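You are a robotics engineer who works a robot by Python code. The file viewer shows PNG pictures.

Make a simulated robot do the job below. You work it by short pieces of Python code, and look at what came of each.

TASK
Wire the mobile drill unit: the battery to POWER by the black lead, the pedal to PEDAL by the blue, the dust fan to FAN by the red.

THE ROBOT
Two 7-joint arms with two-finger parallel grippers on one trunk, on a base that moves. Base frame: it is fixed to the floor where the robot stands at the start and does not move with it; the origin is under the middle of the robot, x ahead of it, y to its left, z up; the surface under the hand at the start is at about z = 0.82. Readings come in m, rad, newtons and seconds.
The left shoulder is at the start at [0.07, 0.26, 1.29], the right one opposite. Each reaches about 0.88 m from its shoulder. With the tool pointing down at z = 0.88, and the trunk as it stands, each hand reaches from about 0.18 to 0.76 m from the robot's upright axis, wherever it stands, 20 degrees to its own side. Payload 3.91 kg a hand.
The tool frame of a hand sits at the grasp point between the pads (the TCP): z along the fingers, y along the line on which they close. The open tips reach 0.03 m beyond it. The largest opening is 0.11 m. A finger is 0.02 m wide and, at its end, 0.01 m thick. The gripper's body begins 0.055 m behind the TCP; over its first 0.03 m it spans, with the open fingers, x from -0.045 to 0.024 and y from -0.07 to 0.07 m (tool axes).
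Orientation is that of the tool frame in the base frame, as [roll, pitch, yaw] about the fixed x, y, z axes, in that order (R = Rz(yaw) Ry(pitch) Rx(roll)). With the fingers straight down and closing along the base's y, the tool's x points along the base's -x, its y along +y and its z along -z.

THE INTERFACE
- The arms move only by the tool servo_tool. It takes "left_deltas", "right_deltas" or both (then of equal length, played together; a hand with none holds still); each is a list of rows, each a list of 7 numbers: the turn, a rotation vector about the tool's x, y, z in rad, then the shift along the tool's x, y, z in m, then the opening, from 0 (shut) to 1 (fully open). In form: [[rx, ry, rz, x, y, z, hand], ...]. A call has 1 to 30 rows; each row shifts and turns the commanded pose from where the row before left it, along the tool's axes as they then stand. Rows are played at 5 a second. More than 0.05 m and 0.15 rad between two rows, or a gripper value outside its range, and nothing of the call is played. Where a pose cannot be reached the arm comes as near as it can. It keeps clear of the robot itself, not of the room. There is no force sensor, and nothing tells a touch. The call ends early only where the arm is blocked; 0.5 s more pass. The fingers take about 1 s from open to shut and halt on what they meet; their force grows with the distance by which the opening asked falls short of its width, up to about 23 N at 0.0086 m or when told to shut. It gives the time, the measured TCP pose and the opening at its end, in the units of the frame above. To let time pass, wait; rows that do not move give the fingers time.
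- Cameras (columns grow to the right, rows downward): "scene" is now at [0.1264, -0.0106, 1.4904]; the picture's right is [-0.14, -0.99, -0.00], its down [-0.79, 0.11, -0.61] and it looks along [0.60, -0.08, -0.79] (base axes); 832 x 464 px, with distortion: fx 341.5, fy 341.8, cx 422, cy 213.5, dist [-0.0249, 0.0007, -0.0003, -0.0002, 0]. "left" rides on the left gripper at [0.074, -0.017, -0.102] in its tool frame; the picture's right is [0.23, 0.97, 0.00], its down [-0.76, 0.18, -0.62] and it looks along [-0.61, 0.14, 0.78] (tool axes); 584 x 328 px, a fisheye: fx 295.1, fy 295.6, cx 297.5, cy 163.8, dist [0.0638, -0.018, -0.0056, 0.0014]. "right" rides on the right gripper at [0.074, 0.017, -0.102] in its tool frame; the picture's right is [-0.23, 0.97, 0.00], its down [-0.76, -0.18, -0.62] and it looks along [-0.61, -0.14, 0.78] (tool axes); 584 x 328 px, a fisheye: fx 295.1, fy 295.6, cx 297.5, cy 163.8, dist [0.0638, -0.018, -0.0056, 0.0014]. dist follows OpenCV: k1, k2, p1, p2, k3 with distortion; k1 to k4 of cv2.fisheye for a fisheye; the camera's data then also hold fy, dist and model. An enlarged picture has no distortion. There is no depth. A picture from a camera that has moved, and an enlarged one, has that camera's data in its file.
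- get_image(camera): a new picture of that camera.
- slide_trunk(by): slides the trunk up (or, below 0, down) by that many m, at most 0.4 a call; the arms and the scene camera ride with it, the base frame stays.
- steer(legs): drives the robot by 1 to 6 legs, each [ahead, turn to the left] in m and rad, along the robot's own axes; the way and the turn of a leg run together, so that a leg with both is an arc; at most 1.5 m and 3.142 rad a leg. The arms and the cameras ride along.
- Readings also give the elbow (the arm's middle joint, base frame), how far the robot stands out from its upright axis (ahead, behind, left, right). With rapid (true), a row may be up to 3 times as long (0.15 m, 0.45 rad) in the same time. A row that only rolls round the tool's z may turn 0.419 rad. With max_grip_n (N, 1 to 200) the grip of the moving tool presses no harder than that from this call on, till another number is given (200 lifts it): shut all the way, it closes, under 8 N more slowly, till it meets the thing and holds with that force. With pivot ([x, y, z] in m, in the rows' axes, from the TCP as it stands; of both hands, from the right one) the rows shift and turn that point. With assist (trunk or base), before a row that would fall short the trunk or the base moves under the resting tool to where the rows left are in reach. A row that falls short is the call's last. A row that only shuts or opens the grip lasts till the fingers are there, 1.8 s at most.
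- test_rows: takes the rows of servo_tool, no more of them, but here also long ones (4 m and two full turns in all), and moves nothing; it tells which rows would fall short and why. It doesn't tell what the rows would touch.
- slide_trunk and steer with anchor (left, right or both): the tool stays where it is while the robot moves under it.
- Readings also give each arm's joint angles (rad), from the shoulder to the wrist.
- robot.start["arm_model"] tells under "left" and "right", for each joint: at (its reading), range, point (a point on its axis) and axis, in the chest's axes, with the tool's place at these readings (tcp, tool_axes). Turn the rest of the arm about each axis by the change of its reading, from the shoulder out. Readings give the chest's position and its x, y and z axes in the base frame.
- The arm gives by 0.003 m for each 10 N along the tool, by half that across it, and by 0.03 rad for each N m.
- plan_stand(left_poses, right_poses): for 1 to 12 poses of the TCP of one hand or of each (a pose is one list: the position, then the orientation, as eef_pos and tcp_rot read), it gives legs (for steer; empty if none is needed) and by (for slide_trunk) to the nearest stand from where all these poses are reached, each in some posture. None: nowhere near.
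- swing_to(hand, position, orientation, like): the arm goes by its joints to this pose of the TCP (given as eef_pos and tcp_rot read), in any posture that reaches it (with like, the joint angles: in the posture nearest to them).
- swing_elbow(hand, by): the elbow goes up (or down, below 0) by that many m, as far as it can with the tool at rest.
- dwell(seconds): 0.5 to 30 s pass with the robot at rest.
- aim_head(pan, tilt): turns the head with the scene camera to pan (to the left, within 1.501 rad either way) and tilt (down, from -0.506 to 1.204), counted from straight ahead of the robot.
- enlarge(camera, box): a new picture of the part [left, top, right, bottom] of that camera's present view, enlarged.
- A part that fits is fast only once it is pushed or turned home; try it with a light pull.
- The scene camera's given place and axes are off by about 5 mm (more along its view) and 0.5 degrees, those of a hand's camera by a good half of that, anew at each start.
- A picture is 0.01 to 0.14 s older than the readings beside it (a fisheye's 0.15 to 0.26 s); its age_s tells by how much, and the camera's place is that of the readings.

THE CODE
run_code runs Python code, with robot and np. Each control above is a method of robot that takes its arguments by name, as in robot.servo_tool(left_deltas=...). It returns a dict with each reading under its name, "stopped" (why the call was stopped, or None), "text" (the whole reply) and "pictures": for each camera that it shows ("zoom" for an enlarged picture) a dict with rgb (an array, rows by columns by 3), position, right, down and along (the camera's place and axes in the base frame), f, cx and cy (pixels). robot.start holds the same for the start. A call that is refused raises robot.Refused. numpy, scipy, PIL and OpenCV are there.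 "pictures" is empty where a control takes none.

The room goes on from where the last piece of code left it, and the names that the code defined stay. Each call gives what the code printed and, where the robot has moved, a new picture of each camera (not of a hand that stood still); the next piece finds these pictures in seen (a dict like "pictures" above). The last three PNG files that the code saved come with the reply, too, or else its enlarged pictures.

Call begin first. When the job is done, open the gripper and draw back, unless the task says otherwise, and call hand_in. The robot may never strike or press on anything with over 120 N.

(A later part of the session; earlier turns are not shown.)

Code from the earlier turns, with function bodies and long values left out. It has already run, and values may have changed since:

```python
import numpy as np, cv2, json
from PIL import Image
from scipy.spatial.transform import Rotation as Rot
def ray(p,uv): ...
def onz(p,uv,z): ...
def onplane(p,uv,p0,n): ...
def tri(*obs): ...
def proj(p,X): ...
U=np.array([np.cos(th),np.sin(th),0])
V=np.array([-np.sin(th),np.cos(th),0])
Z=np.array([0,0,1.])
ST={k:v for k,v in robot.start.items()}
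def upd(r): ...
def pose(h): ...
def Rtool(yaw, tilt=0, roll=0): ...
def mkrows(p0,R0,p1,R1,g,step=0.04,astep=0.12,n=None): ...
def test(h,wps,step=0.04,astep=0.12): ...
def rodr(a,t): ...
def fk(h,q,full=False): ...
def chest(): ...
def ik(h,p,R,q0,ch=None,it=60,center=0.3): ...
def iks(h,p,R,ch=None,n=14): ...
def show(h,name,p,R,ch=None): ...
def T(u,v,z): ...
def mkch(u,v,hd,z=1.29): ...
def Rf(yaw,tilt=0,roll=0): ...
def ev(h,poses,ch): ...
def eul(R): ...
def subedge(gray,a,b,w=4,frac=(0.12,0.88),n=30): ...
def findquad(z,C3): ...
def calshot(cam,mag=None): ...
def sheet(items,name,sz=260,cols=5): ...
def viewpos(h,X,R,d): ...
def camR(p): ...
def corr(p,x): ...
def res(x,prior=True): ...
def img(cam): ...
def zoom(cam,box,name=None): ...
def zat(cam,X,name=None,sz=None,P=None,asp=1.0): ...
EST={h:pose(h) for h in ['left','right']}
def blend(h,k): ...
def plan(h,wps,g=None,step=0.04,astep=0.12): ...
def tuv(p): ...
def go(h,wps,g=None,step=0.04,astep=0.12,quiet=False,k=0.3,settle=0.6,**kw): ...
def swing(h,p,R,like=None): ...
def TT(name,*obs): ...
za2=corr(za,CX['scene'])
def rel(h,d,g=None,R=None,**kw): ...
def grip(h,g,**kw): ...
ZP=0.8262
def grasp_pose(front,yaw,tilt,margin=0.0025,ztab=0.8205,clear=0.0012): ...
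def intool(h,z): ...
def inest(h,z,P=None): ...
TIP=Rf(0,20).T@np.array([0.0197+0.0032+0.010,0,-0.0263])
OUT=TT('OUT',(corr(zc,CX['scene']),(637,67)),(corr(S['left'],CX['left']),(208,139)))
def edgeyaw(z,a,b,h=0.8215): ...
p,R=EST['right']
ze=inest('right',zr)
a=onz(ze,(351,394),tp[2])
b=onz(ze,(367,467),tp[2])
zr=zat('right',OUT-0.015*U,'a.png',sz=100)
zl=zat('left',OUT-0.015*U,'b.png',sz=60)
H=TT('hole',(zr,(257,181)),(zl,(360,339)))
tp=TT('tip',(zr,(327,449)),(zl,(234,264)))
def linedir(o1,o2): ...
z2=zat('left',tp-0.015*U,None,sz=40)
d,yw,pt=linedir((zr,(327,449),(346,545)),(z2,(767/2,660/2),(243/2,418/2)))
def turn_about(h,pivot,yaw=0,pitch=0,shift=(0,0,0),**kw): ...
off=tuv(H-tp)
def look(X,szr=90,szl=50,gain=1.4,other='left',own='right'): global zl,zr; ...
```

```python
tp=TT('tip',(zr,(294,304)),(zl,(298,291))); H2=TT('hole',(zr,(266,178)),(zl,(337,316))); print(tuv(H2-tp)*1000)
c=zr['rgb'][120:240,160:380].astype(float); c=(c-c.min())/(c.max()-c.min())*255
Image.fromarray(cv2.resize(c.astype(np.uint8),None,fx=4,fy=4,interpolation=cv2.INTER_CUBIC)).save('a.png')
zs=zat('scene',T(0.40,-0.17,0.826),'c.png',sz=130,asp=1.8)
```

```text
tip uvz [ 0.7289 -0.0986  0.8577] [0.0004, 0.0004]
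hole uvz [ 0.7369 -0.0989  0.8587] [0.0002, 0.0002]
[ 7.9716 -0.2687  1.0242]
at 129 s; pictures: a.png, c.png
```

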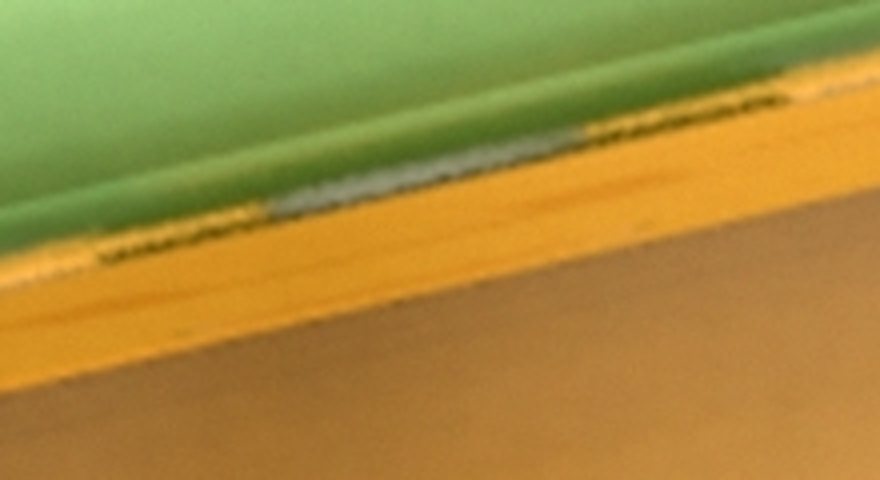

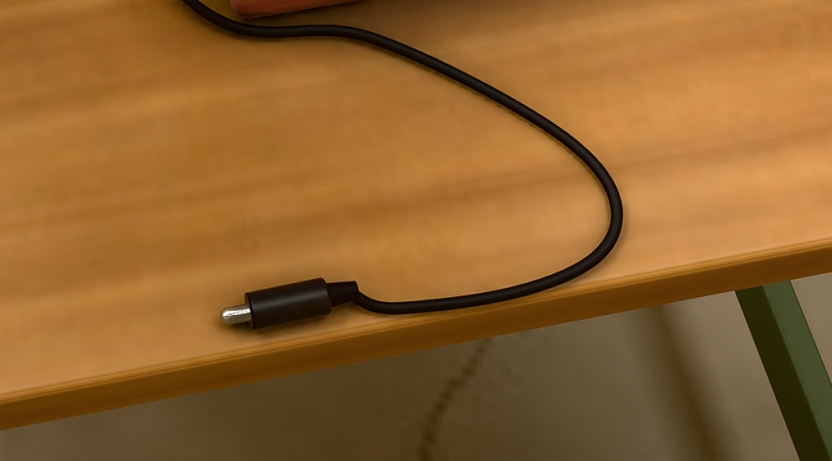

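```python
PV_OUT=EST['left']
f=onz(zs,(249,312),ZP); b=onz(zs,(329,297),ZP); print(tuv(f),tuv(b),np.degrees(np.arctan2(*(f-b)[1::-1])), 'edge',tuv(onz(zs,(300,346),0.8205)))
mid=(f+b)/2
RL=Rtool(-79,27)
pl=mid+0.008*V; pl[2]=0.8535
go('left',[(T(0.50,0.08,0.99),Rtool(-70,27)),(pl+T(0,0.03,0.09),RL),(pl+0.03*Z,RL)],g=0.3)
zl=zat('left',mid,'a.png',sz=120)
```

```text
[ 0.3819 -0.1101  0.8262] [ 0.3823 -0.1363  0.8262] 101.90803175988799 edge [ 0.3703 -0.1244  0.8205]
left uvz [ 0.3801 -0.1149  0.8836] err mm [-2.   0.3  0.1] ang [-0.05  0.02 -0.06] w 0.0327 q [ 1.39  0.   -1.98  1.78 -0.72 -0.34  1.66]
at 132 s; pictures: scene, left, a.png
```

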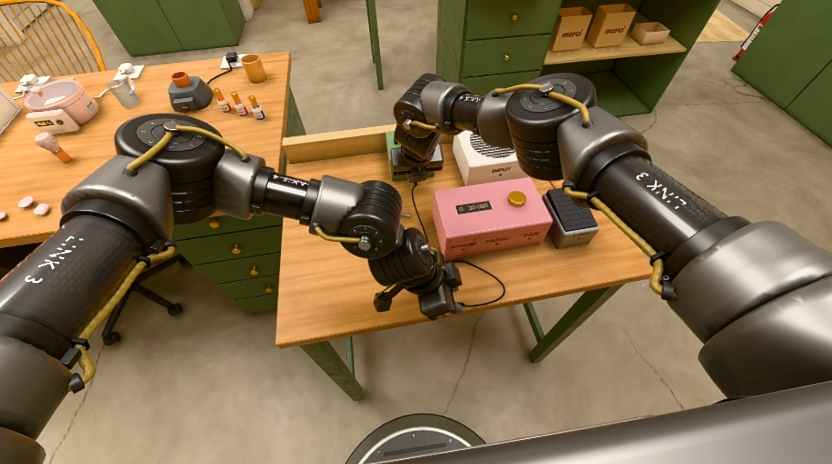

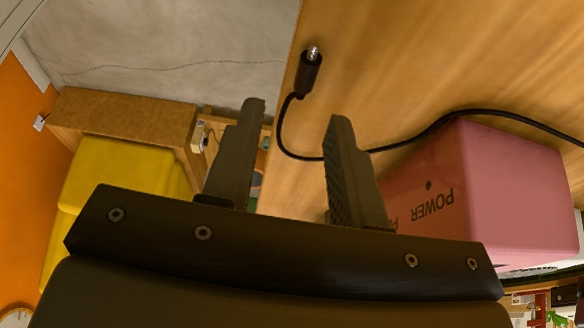

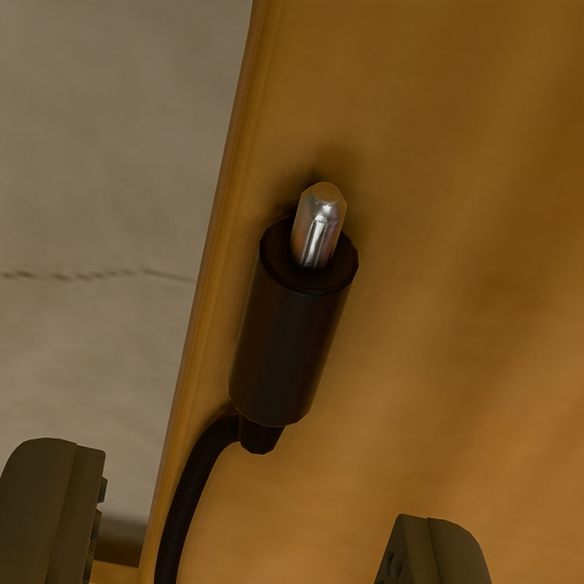

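```python
ze=inest('left',zl); f=onz(ze,(309,255),ZP); print(tuv(f),tuv(onz(ze,(324,193),ZP)))
pl=f-0.0045*V; pl[2]=0.8538
go('left',[(pl+0.008*Z,RL)],step=0.01,k=0.2,g=0.27)
go('left',[(pl,RL)],step=0.004,k=0)
grip('left',0.0)
z0=zat('left',f,'a.png',sz=110)
```

```text
[ 0.3838 -0.1121  0.8262] [ 0.3832 -0.1032  0.8262]
left uvz [ 0.3846 -0.1177  0.863 ] err mm [ 0.7 -1.   1.2] ang [-0.05  0.02 -0.06] w 0.0301 q [ 1.35 -0.01 -2.01  1.71 -0.68 -0.33  1.6 ]
left uvz [ 0.3865 -0.1181  0.8528] err mm [ 2.7 -1.5 -1. ] ang [-0.05  0.02 -0.06] w 0.0301 q [ 1.33 -0.01 -2.02  1.69 -0.66 -0.33  1.57]
left width 0.0108
at 137 s; pictures: scene, left, a.png
```

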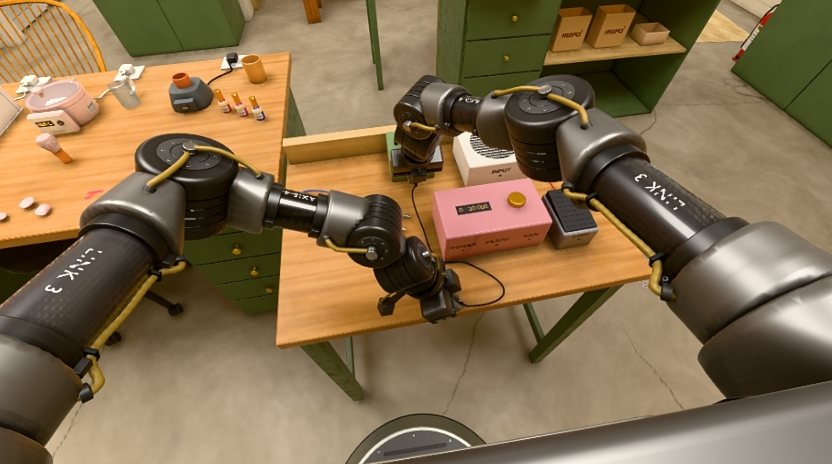

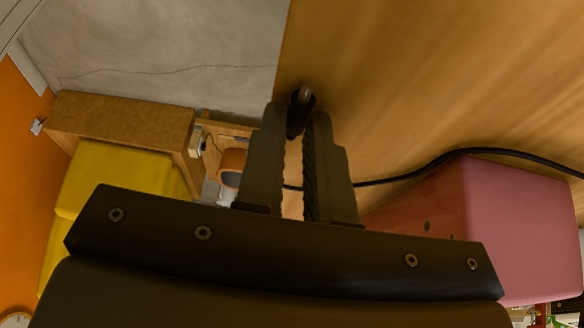

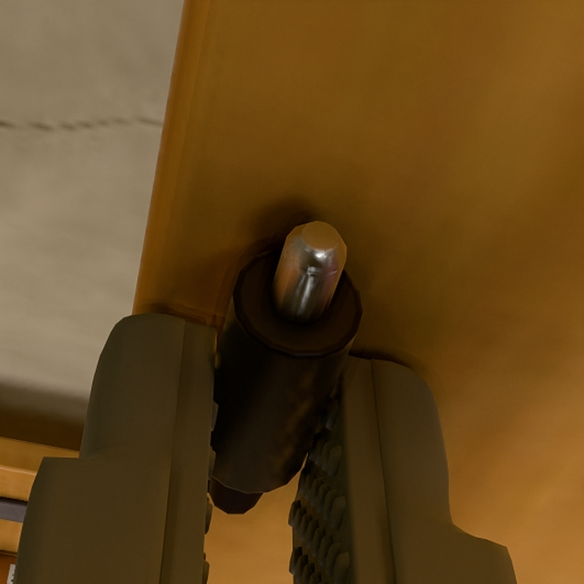

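```python
RL2=Rtool(-90,27)
go('left',[(pl+0.008*Z,RL),(T(0.40,-0.07,0.862),RL),(T(0.44,-0.03,0.862),RL2)],step=0.012,astep=0.06,k=0)
go('left',[(T(0.44,-0.03,0.854),RL2)],step=0.004,k=0)
grip('left',0.25)
rel('left',(0,0.005,0.05),step=0.015)
go('left',[(T(0.50,0.08,0.99),Rtool(-70,27)),PV_OUT],g=1.0)
upd(robot.dwell(seconds=1.0))
look(H-0.008*U,szr=60,szl=40)
```

```text
left uvz [ 0.4416 -0.0292  0.8626] err mm [1.6 0.8 0.6] ang [-0.1   0.13  0.  ] w 0.0108 q [ 1.41  0.19 -2.08  1.68 -0.6  -0.07  1.25]
left uvz [ 0.4412 -0.0311  0.8534] err mm [ 1.2 -1.1 -0.6] ang [-0.1   0.13  0.  ] w 0.0108 q [ 1.39  0.19 -2.08  1.66 -0.59 -0.08  1.23]
left width 0.0279
left uvz [ 0.4398 -0.024   0.9013] err mm [-0.2  1.  -2.7] ang [-0.1   0.13  0.  ] w 0.0279 q [ 1.49  0.22 -2.04  1.77 -0.64 -0.06  1.32]
left uvz [0.6365 0.0519 0.9758] err mm [-2.4 -1.2  2.8] ang [ 0.04 -0.19 -0.  ] w 0.1096 q [ 1.62  0.3  -1.97  1.38 -0.76  0.12  1.6 ]
at 149 s; pictures: scene, left, a.png, b.png
```

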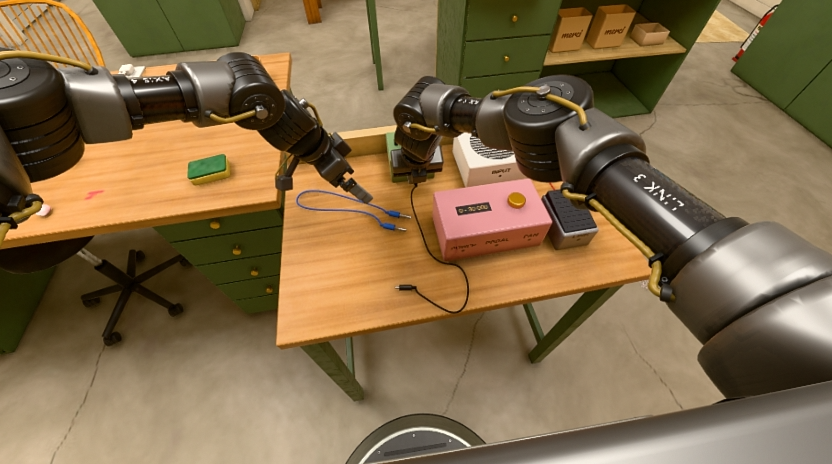

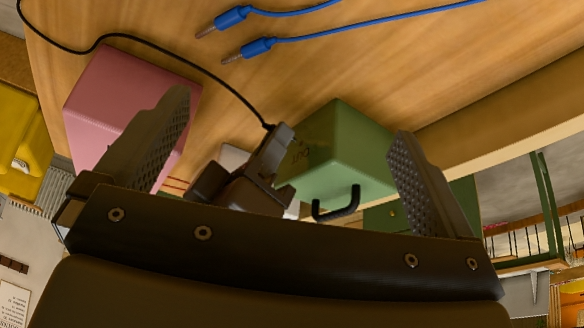

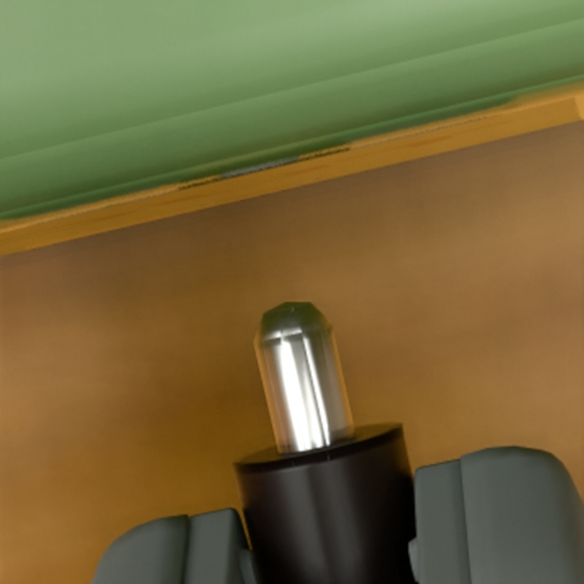

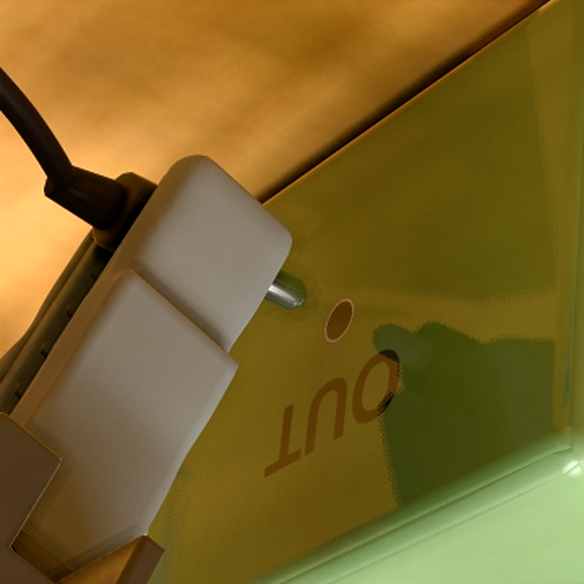

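```python
rel('right',(0.0065,0,0.0009),step=0.003,settle=1.0)
look(H-0.008*U,szr=60,szl=30)
```

```text
right uvz [ 0.705  -0.099   0.8856] err mm [-1.2 -0.  -0.7] ang [-0.01 -0.08 -0.28] w 0.011 q [ 1.4  -0.07 -1.98  0.68 -0.94 -0.06 -0.76]
at 151 s; pictures: scene, right, a.png, b.png
```

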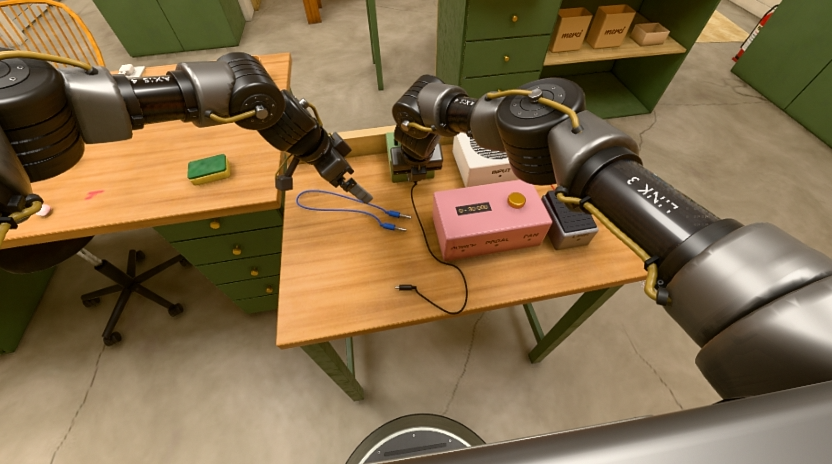

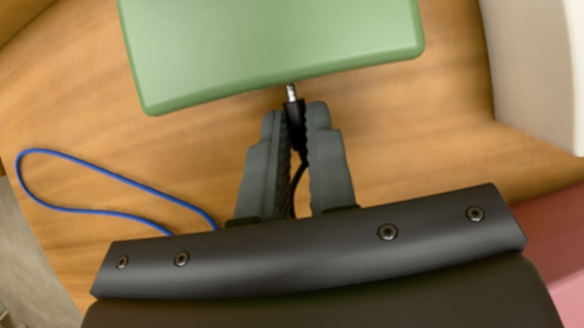

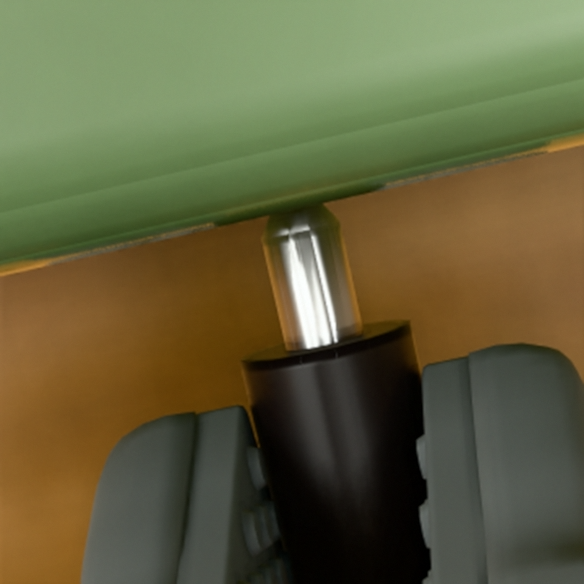

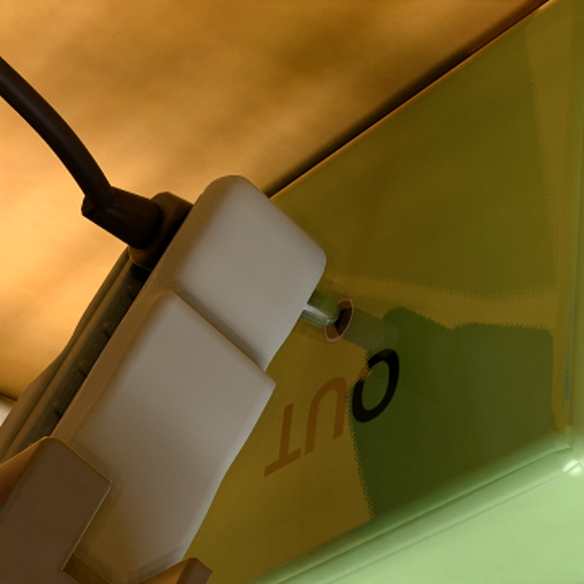

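```python
def look(X,szr=70,szl=49,gain=1.5,other='left',own='right',crop=150):
    global zr,zl
    zr=zat(own,X,None,sz=szr); zl=zat(other,X,None,sz=szl)
    a=np.clip(zl['rgb']*gain,0,255).astype(np.uint8)
    Image.fromarray(np.hstack([zr['rgb'],a])).save('a.png')
    c=proj(zl,X).astype(int); c=np.clip(c,crop//2,584-crop//2)
    print('crop origin',c-crop//2)
    Image.fromarray(cv2.resize(a[c[1]-crop//2:c[1]+crop//2,c[0]-crop//2:c[0]+crop//2],None,fx=4,fy=4,interpolation=cv2.INTER_CUBIC)).save('b.png')
rel('right',(0.006,0,0),step=0.0015,settle=1.0)
look(H-0.008*U)
```

```text
right uvz [ 0.7095 -0.0991  0.885 ] err mm [-2.8 -0.2 -1.3] ang [-0.03  0.38 -0.03] w 0.011 q [ 1.4  -0.1  -1.99  0.61 -0.94 -0.02 -0.79]
crop origin [219 220]
at 153 s; pictures: scene, right, a.png, b.png
```

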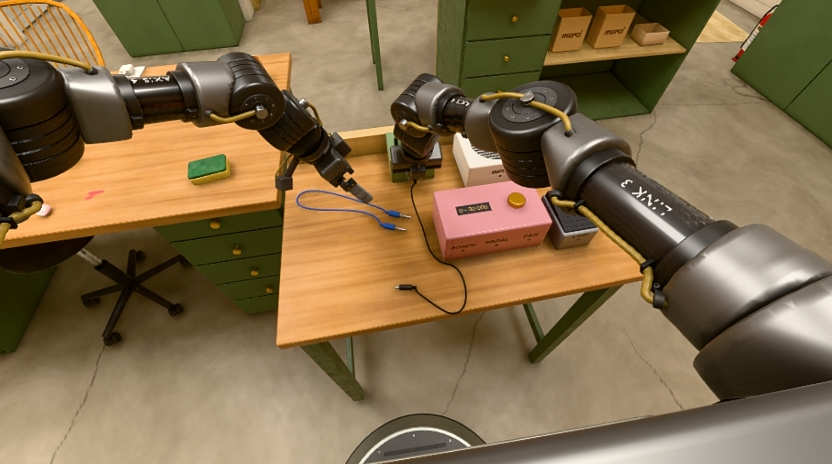

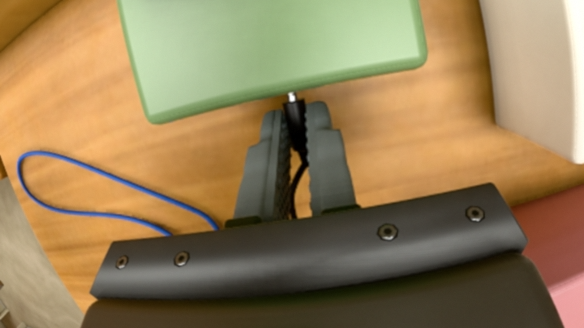

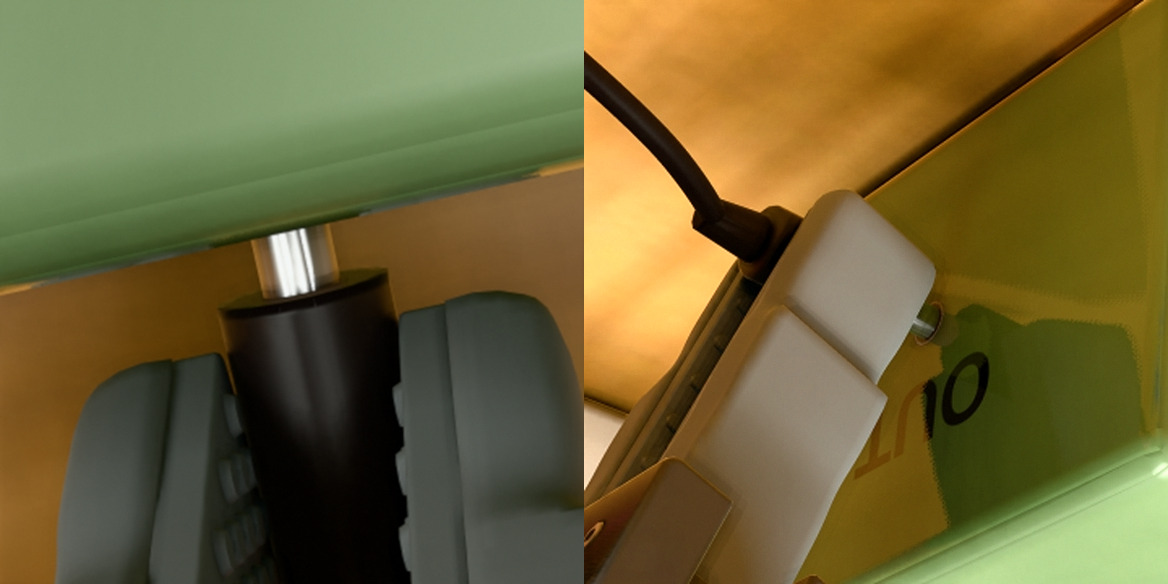

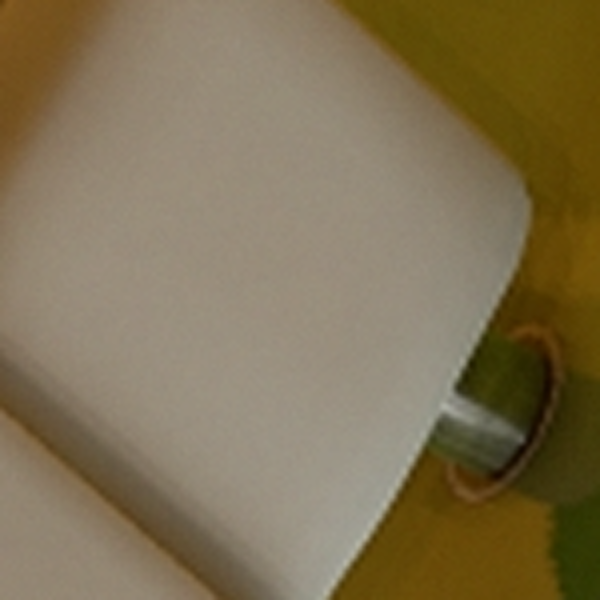

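```python
zl_prev=zl
rel('right',(0.006,0,0),step=0.0015,settle=1.0)
look(H-0.008*U)
```

```text
right uvz [ 0.7132 -0.1001  0.8858] err mm [-5.1 -1.1 -0.5] ang [-0.12  0.6  -0.05] w 0.011 q [ 1.39 -0.12 -2.    0.54 -0.94  0.02 -0.81]
crop origin [215 221]
at 155 s; pictures: scene, right, a.png, b.png
```

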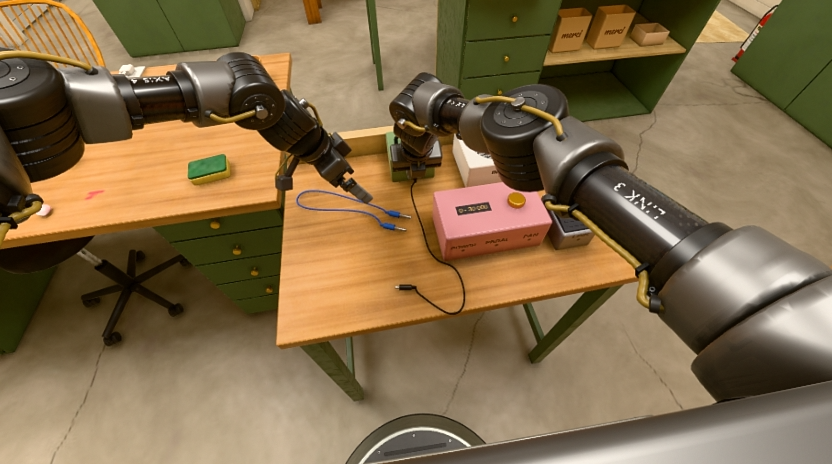

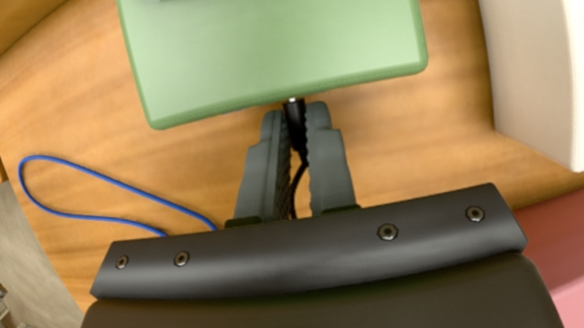

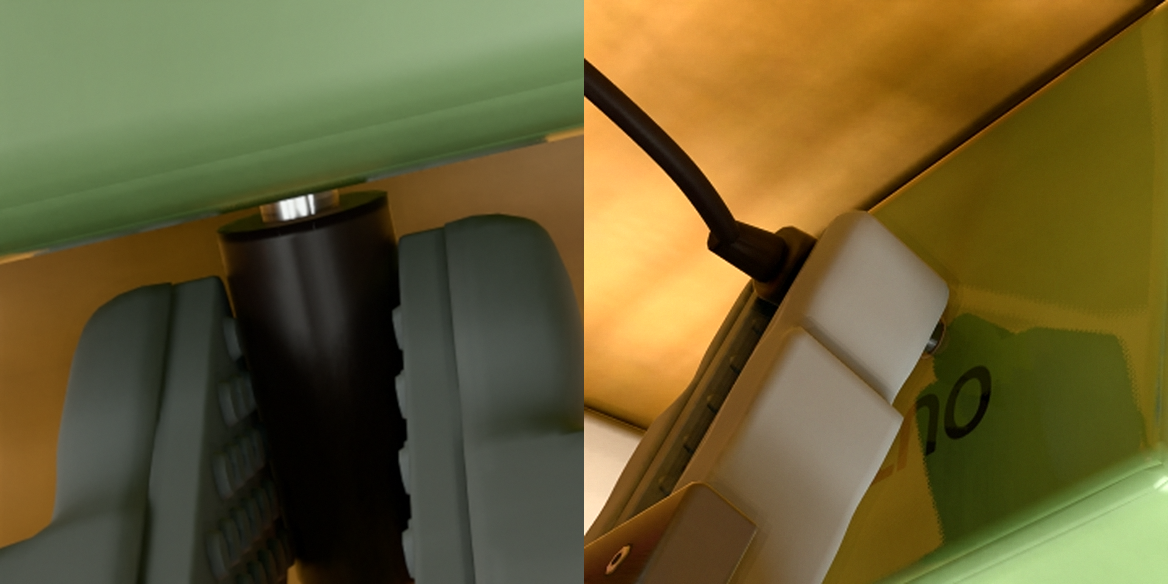

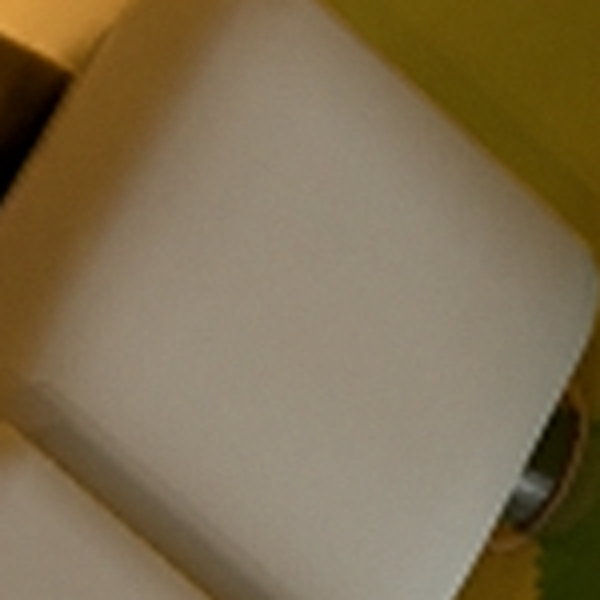

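```python
def warp_to(z,ref):
    s=ref['f']/z['f']; M=np.array([[s,0,ref['cx']-s*z['cx']],[0,s,ref['cy']-s*z['cy']]])
    return cv2.warpAffine(z['rgb'],M,ref['rgb'].shape[1::-1],flags=cv2.INTER_CUBIC)
def diffimg(z,ref,name,gain=2):
    a=cv2.cvtColor(warp_to(z,ref),cv2.COLOR_RGB2GRAY); b=cv2.cvtColor(ref['rgb'],cv2.COLOR_RGB2GRAY)
    Image.fromarray(np.clip(np.dstack([a,b,b])*float(gain),0,255).astype(np.uint8)).save(name)
print([(z['f'],z['cx'],z['cy'],z['position']) for z in (zl,zl_prev)])
diffimg(zl,zl_prev,'a.png')
```

```text
[(2178.6, 306.9, 480.1, array([0.5391, 0.2484, 1.0354])), (2178.6, 314.2, 472.4, array([0.5391, 0.2491, 1.0351]))]
at 155 s; pictures: a.png
```

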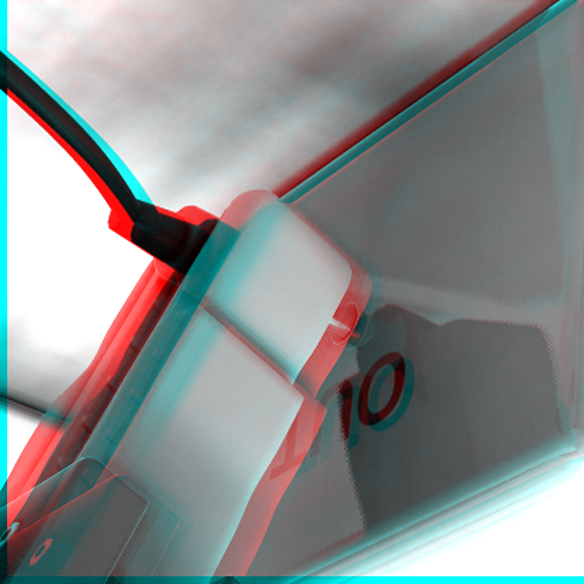

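```python
rel('right',(-0.003,0,0),step=0.0015,settle=1.0)
print('bat top FL',tuv(onplane(za2,(80,216),T(0.738,0,0),U)),'FR',tuv(onplane(za2,(227,187),T(0.738,0,0),U)))
zt_=onplane(za2,(80,216),T(0.738,0,0),U)[2]
print('BL',tuv(onz(za2,(64,128),zt_)),'BR',tuv(onz(za2,(192,101),zt_)))
print('board bottom',tuv(onz(za2,(240,152),0.8205)),tuv(onz(za2,(30,203),0.8205)),tuv(onz(za2,(600,66),0.8205)))
ub=onz(za2,(240,152),0.8205)@U
print('board top',tuv(onplane(za2,(240,92),T(ub,0,0),U)))
print('handle feet',tuv(onz(za2,(92,164),zt_)),tuv(onz(za2,(182,146),zt_)))
z=zat('left',T(0.80,-0.06,0.87),'a.png',sz=200)
```

```text
right uvz [ 0.7132 -0.0999  0.8856] err mm [-2.1 -0.9 -0.7] ang [-0.14  0.07 -0.32] w 0.011 q [ 1.39 -0.12 -2.    0.56 -0.94 -0.   -0.8 ]
bat top FL [ 0.738  -0.0463  0.9076] FR [ 0.738  -0.1563  0.9025]
BL [ 0.838  -0.0527  0.9076] BR [ 0.8372 -0.155   0.9076]
board bottom [ 0.864  -0.1954  0.8205] [ 0.8601 -0.0103  0.8205] [ 0.8695 -0.5489  0.8205]
board top [ 0.864  -0.2004  0.8845]
handle feet [ 0.7901 -0.0653  0.9076] [ 0.7877 -0.1346  0.9076]
at 157 s; pictures: scene, a.png
```

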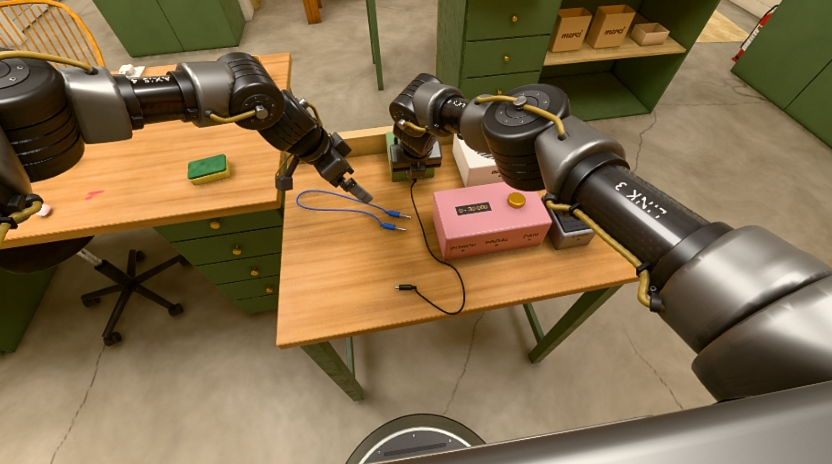

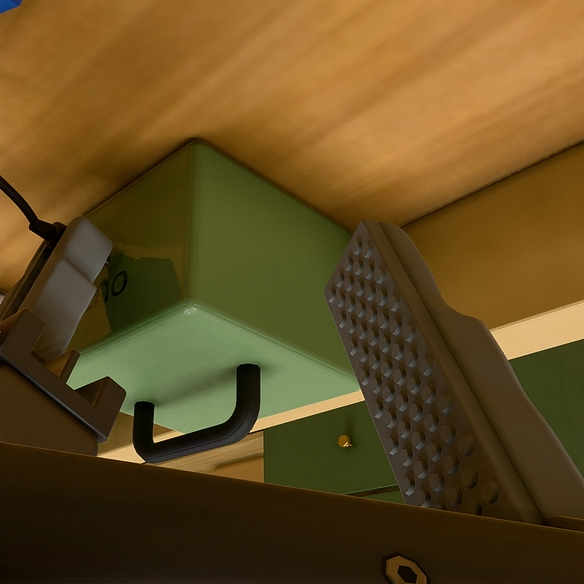

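```python
hd=np.degrees(ST['robot x, y, heading'][2]); print(hd,ST['chest position'])
tipH=T(0.790,-0.080,0.926)
for du in [0,0.06,0.09,0.12]:
  for z in [1.29,1.2]:
    ch=(np.array([du*np.cos(np.radians(hd)),du*np.sin(np.radians(hd)),z]),Rot.from_euler('z',hd,degrees=True).as_matrix())
    s=''
    for yw,tl in [(-79,55),(-70,55),(-79,40)]:
        R=Rtool(yw,tl); q,e,m=ik('left',tipH-0.03*R[:,2],R,ST['left_joint angles'],ch); s+=' | L %.3f m%.2f j%d q4 %.2f'%(e,m.min(),m.argmin()+1,q[3])
    q,e,m=ik('right',*EST['right'],ST['right_joint angles'],ch); s+=' | R %.3f m%.2f j%d'%(e,m.min(),m.argmin()+1)
    print(du,z,s)
```

```text
8.823550045014677 [-0.0007, 0.0004, 1.2923]
0 1.29  | L 0.076 m0.39 j2 q4 0.43 | L 0.051 m0.38 j2 q4 0.43 | L 0.074 m0.16 j3 q4 0.43 | R 0.000 m0.28 j2
0 1.2  | L 0.053 m0.38 j2 q4 0.43 | L 0.027 m0.37 j2 q4 0.43 | L 0.056 m0.15 j3 q4 0.43 | R 0.000 m0.36 j2
0.06 1.29  | L 0.025 m0.03 j4 q4 0.07 | L 0.000 m0.37 j2 q4 0.43 | L 0.018 m0.12 j3 q4 0.43 | R 0.000 m0.44 j5
0.06 1.2  | L 0.000 m0.36 j2 q4 0.42 | L 0.000 m0.50 j2 q4 0.73 | L 0.000 m0.21 j3 q4 0.35 | R 0.000 m0.41 j5
0.09 1.29  | L 0.000 m0.39 j2 q4 0.47 | L 0.000 m0.52 j2 q4 0.76 | L 0.000 m0.29 j2 q4 0.47 | R 0.000 m0.43 j5
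0.09 1.2  | L 0.000 m0.51 j2 q4 0.76 | L 0.000 m0.60 j2 q4 0.98 | L 0.000 m0.38 j2 q4 0.68 | R 0.000 m0.41 j5
0.12 1.29  | L 0.000 m0.52 j2 q4 0.78 | L 0.000 m0.61 j2 q4 0.99 | L 0.000 m0.42 j2 q4 0.75 | R 0.000 m0.42 j5
0.12 1.2  | L 0.000 m0.61 j2 q4 0.99 | L 0.000 m0.68 j2 q4 1.17 | L 0.000 m0.49 j2 q4 0.93 | R 0.000 m0.41 j5
at 157 s; pictures: none, as the robot has not moved
```

```python
go('left',[(T(0.56,0.10,0.99),Rtool(-60,30))])
grip('right',0.25)
z0=zat('right',H-0.012*U,'a.png',sz=110)
r=upd(robot.steer(legs=[[0.10,0]],anchor='right')); print(r['text'])
upd(robot.dwell(seconds=1.0))
for h in EST: EST[h]=pose(h)
z1=zat('right',H-0.012*U,None,sz=110)
Image.fromarray(np.hstack([z0['rgb'],warp_to(z1,z0)])).save('a.png')
```

```text
left uvz [0.5598 0.0993 0.9896] err mm [-0.2 -0.7 -0.4] ang [-0.33  0.07  0.02] w 0.1096 q [ 1.66  0.56 -1.98  1.79 -0.67 -0.01  1.58]
right width 0.0279
time_s: 162.7
left_eef_pos: [0.6282, 0.2178, 0.9894]
left_tcp_rot: [-3.139, 0.528, 2.097]
left_grip_width: 0.1096
left_joint angles: [1.658, 0.559, -1.981, 1.794, -0.674, -0.01, 1.583]
left_elbow: [0.4312, 0.5105, 1.3001]
right_eef_pos: [0.7197, 0.0388, 0.887]
right_tcp_rot: [3.139, -0.351, 0.185]
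right_grip_width: 0.0279
right_joint angles: [1.422, 0.127, -1.876, 1.292, -1.068, -0.372, -0.457]
right_elbow: [0.5776, -0.1917, 1.224]
trunk travel left (down, up): [-0.798, 0.142]
robot x, y, heading: [0.0993, 0.0173, 0.16]
stands out: [0.673, 0.284, 0.513, 0.355]
chest position: [0.0977, 0.015, 1.287]
chest axes: [[0.988, 0.1547, 0.0002], [-0.1547, 0.988, -0.0001], [-0.0002, 0.0, 1.0]]
head pan, tilt: [-0.136, 0.916]
at 164 s; pictures: scene, right, left, a.png
```

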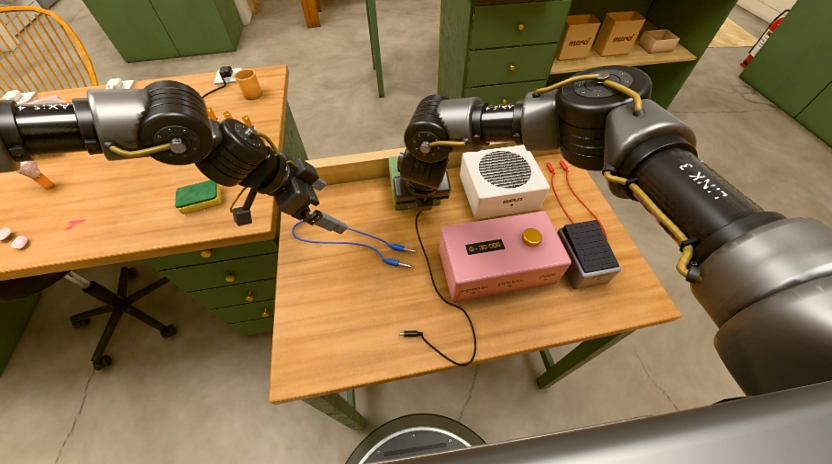

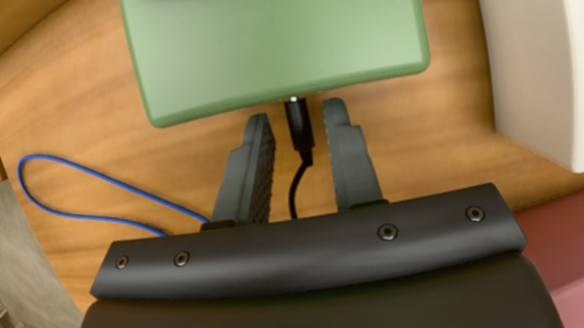

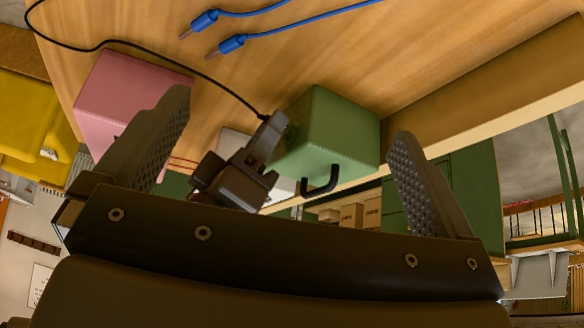

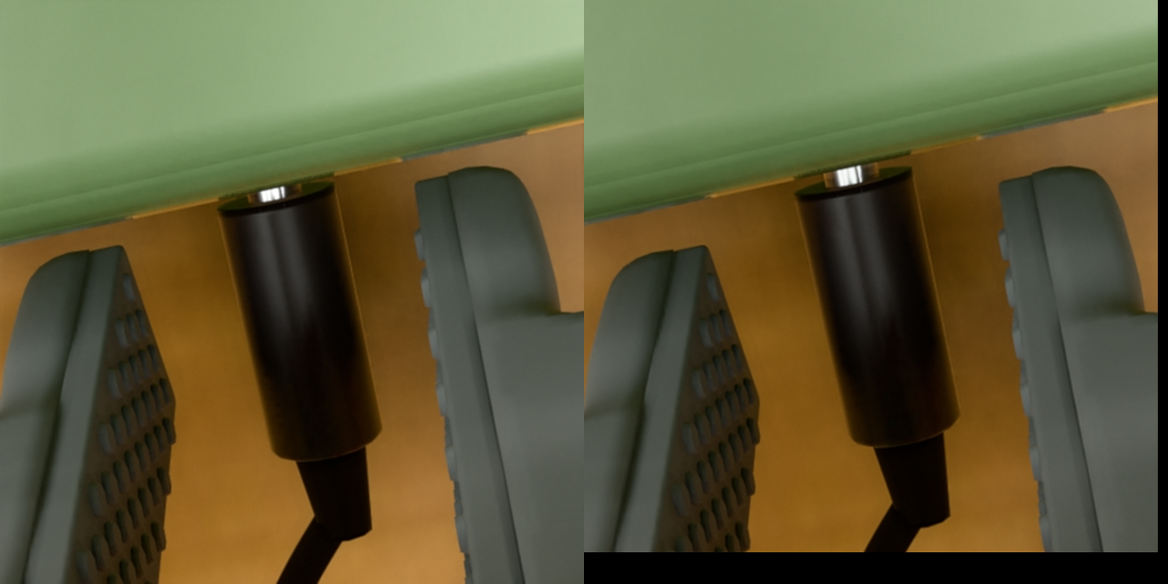

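```python
RH=Rtool(-77,55); pH=tipH-0.03*RH[:,2]
zl0=zat('left',T(0.79,-0.09,0.92),None,sz=70)
go('left',[(pH-0.13*RH[:,2],RH),(pH-0.07*RH[:,2],RH)],g=0.35,step=0.025)
zl=zat('left',T(0.79,-0.08,0.92),None,sz=130)
Image.fromarray(np.clip(np.hstack([zl0['rgb'],zl['rgb']])*1.4,0,255).astype(np.uint8)).save('a.png')
zs=zat('scene',T(0.79,-0.05,0.94),'c.png',sz=130,asp=1.5)
```

```text
left uvz [ 0.789  -0.0005  0.9819] err mm [ 2.  -2.4 -1.5] ang [ 0.26 -0.13 -0.06] w 0.0388 q [ 1.42  0.24 -1.88  0.89 -0.38  0.7   1.11]
at 166 s; pictures: scene, left, a.png, c.png
```

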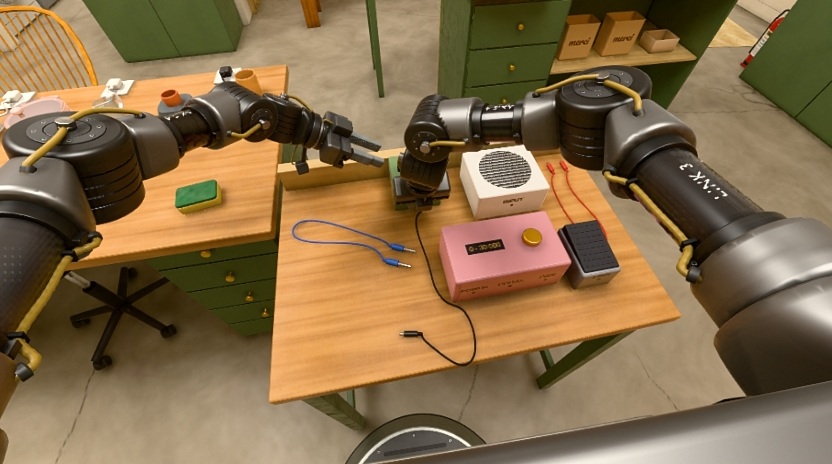

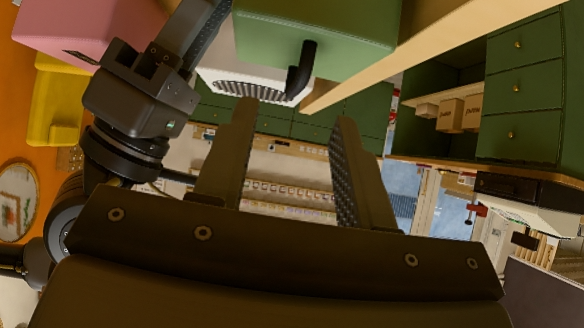

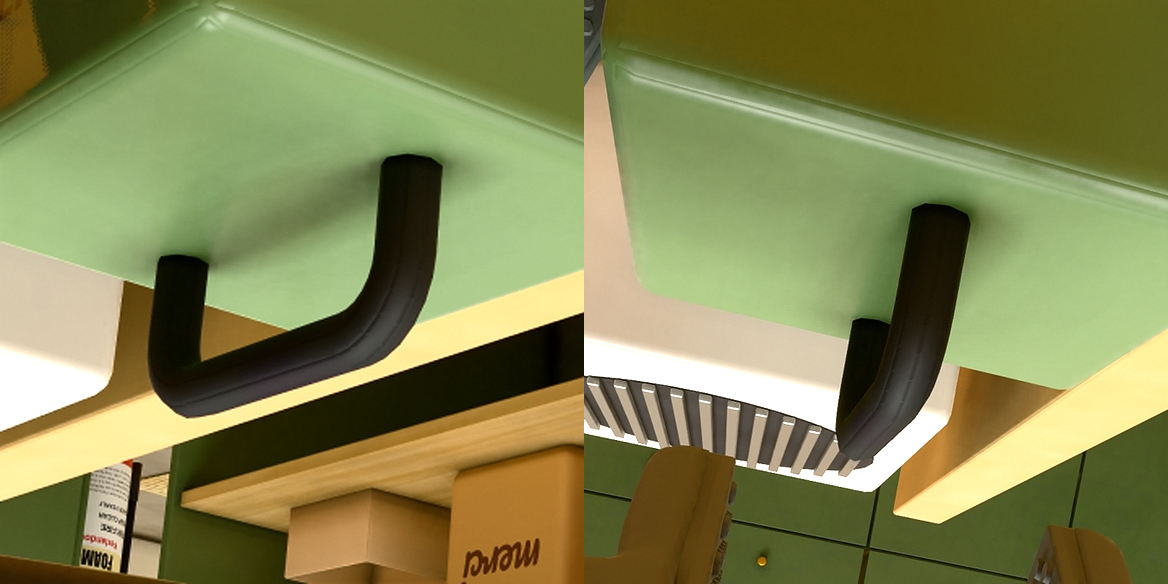

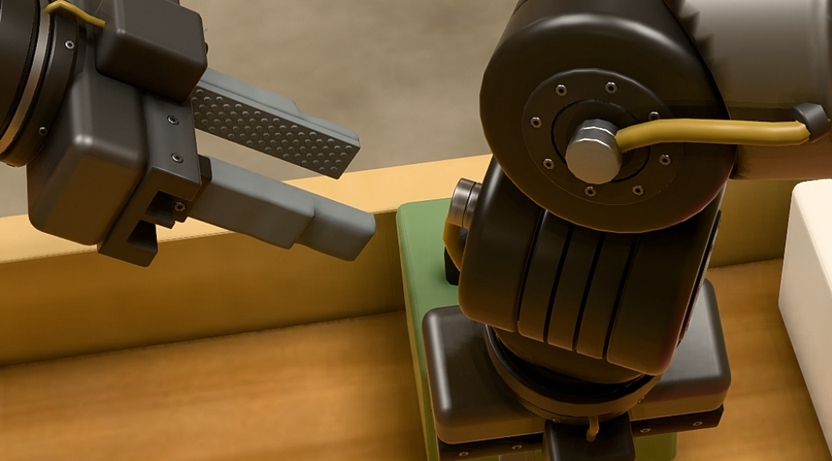

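```python
a=TT('near foot',(zl0,(411,163)),(zl,(941-584,214))); b=TT('far foot',(zl0,(182,263)),(zl,(870-584,326)))
n=np.cross(b-a,Z); n/=np.linalg.norm(n)
print('bar',tuv(onplane(zl0,(330,350),a,n)),tuv(onplane(zl0,(220,387),a,n)),'dia',61/zl0['f']*np.linalg.norm(a-zl0['position']))
print('post in est frame',tuv(onplane(inest('left',zl),(941-584,214),a,V)))
```

```text
near foot uvz [ 0.796  -0.0672  0.9048] [0.0017, 0.0017]
far foot uvz [ 0.795  -0.135   0.9053] [0.0018, 0.0018]
bar [ 0.7958 -0.0856  0.9305] [ 0.7953 -0.118   0.9306] dia 0.009846811883407467
post in est frame [ 0.7957 -0.0672  0.9055]
at 166 s; pictures: none, as the robot has not moved
```

```python
tipH=T(0.7957,-0.080,0.924); RH=Rtool(-79,55); pH=tipH-0.03*RH[:,2]
go('left',[(pH-0.03*RH[:,2],RH)],step=0.012,k=0.2)
go('left',[(pH,RH)],step=0.008,k=0)
zl=zat('left',T(0.7957,-0.07,0.925),'b.png',sz=130)
z1=zat('right',H-0.012*U,'a.png',sz=110)
zt=intool('left',zl); print('pred',proj(inest('left',zl),T(0.7957,-0.0672,0.9055)))
```

```text
left uvz [ 0.7964 -0.0313  0.9584] err mm [ 0.8 -0.4 -0. ] ang [-0.13  0.06 -0.11] w 0.0388 q [ 1.37  0.09 -1.92  0.63 -0.36  0.83  1.09]
left uvz [ 0.7961 -0.0544  0.942 ] err mm [0.4 1.  0.8] ang [-0.13  0.06 -0.11] w 0.0388 q [ 1.32 -0.   -1.95  0.49 -0.33  0.88  1.1 ]
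pred [320.7739 125.1109]
at 170 s; pictures: scene, left, b.png, a.png
```

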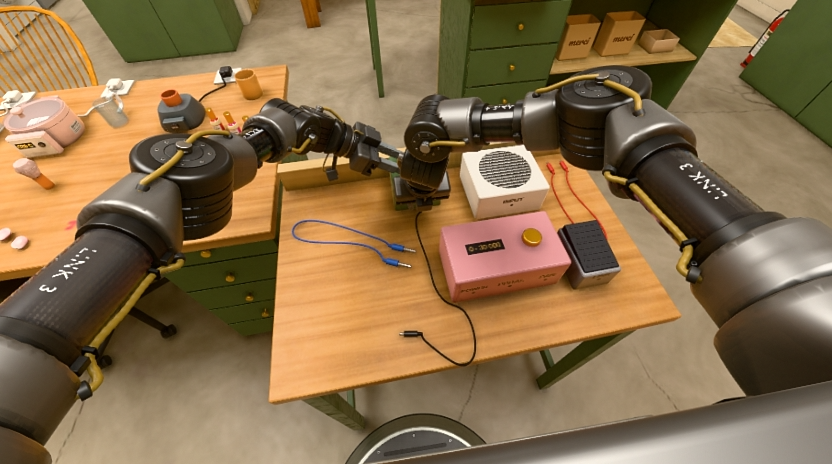

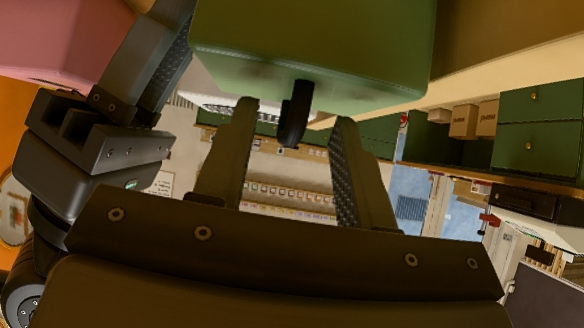

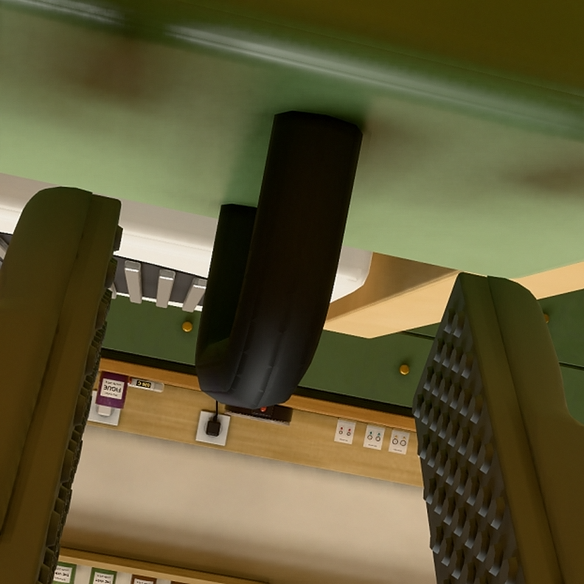

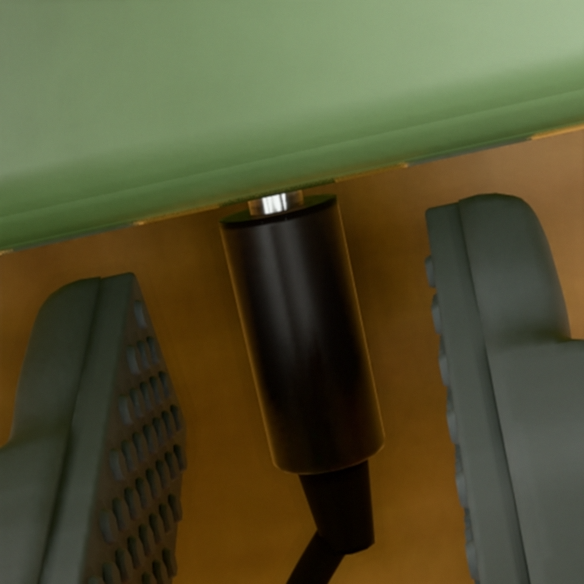

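```python
grip('left',0.0)
rel('left',(0,0,-0.002),step=0.001)
z2=zat('right',H-0.012*U,'a.png',sz=110)
p,R=EST['right']; zz=(p+R@TIP)[2]
ref=onz(inest('right',zr),(303,212),zz); cur=onz(inest('right',z1),(278.5,210),zz); print(tuv(cur-ref)*1000)
diffimg(z2,z1,'b.png',gain=2)
```

```text
left width 0.01
left uvz [ 0.796  -0.0545  0.9419] err mm [0.3 0.9 2.7] ang [-0.16 -0.08 -0.26] w 0.01 q [ 1.32 -0.01 -1.96  0.48 -0.32  0.89  1.1 ]
[-0.0518 -0.5082  0.    ]
at 173 s; pictures: scene, left, a.png, b.png
```

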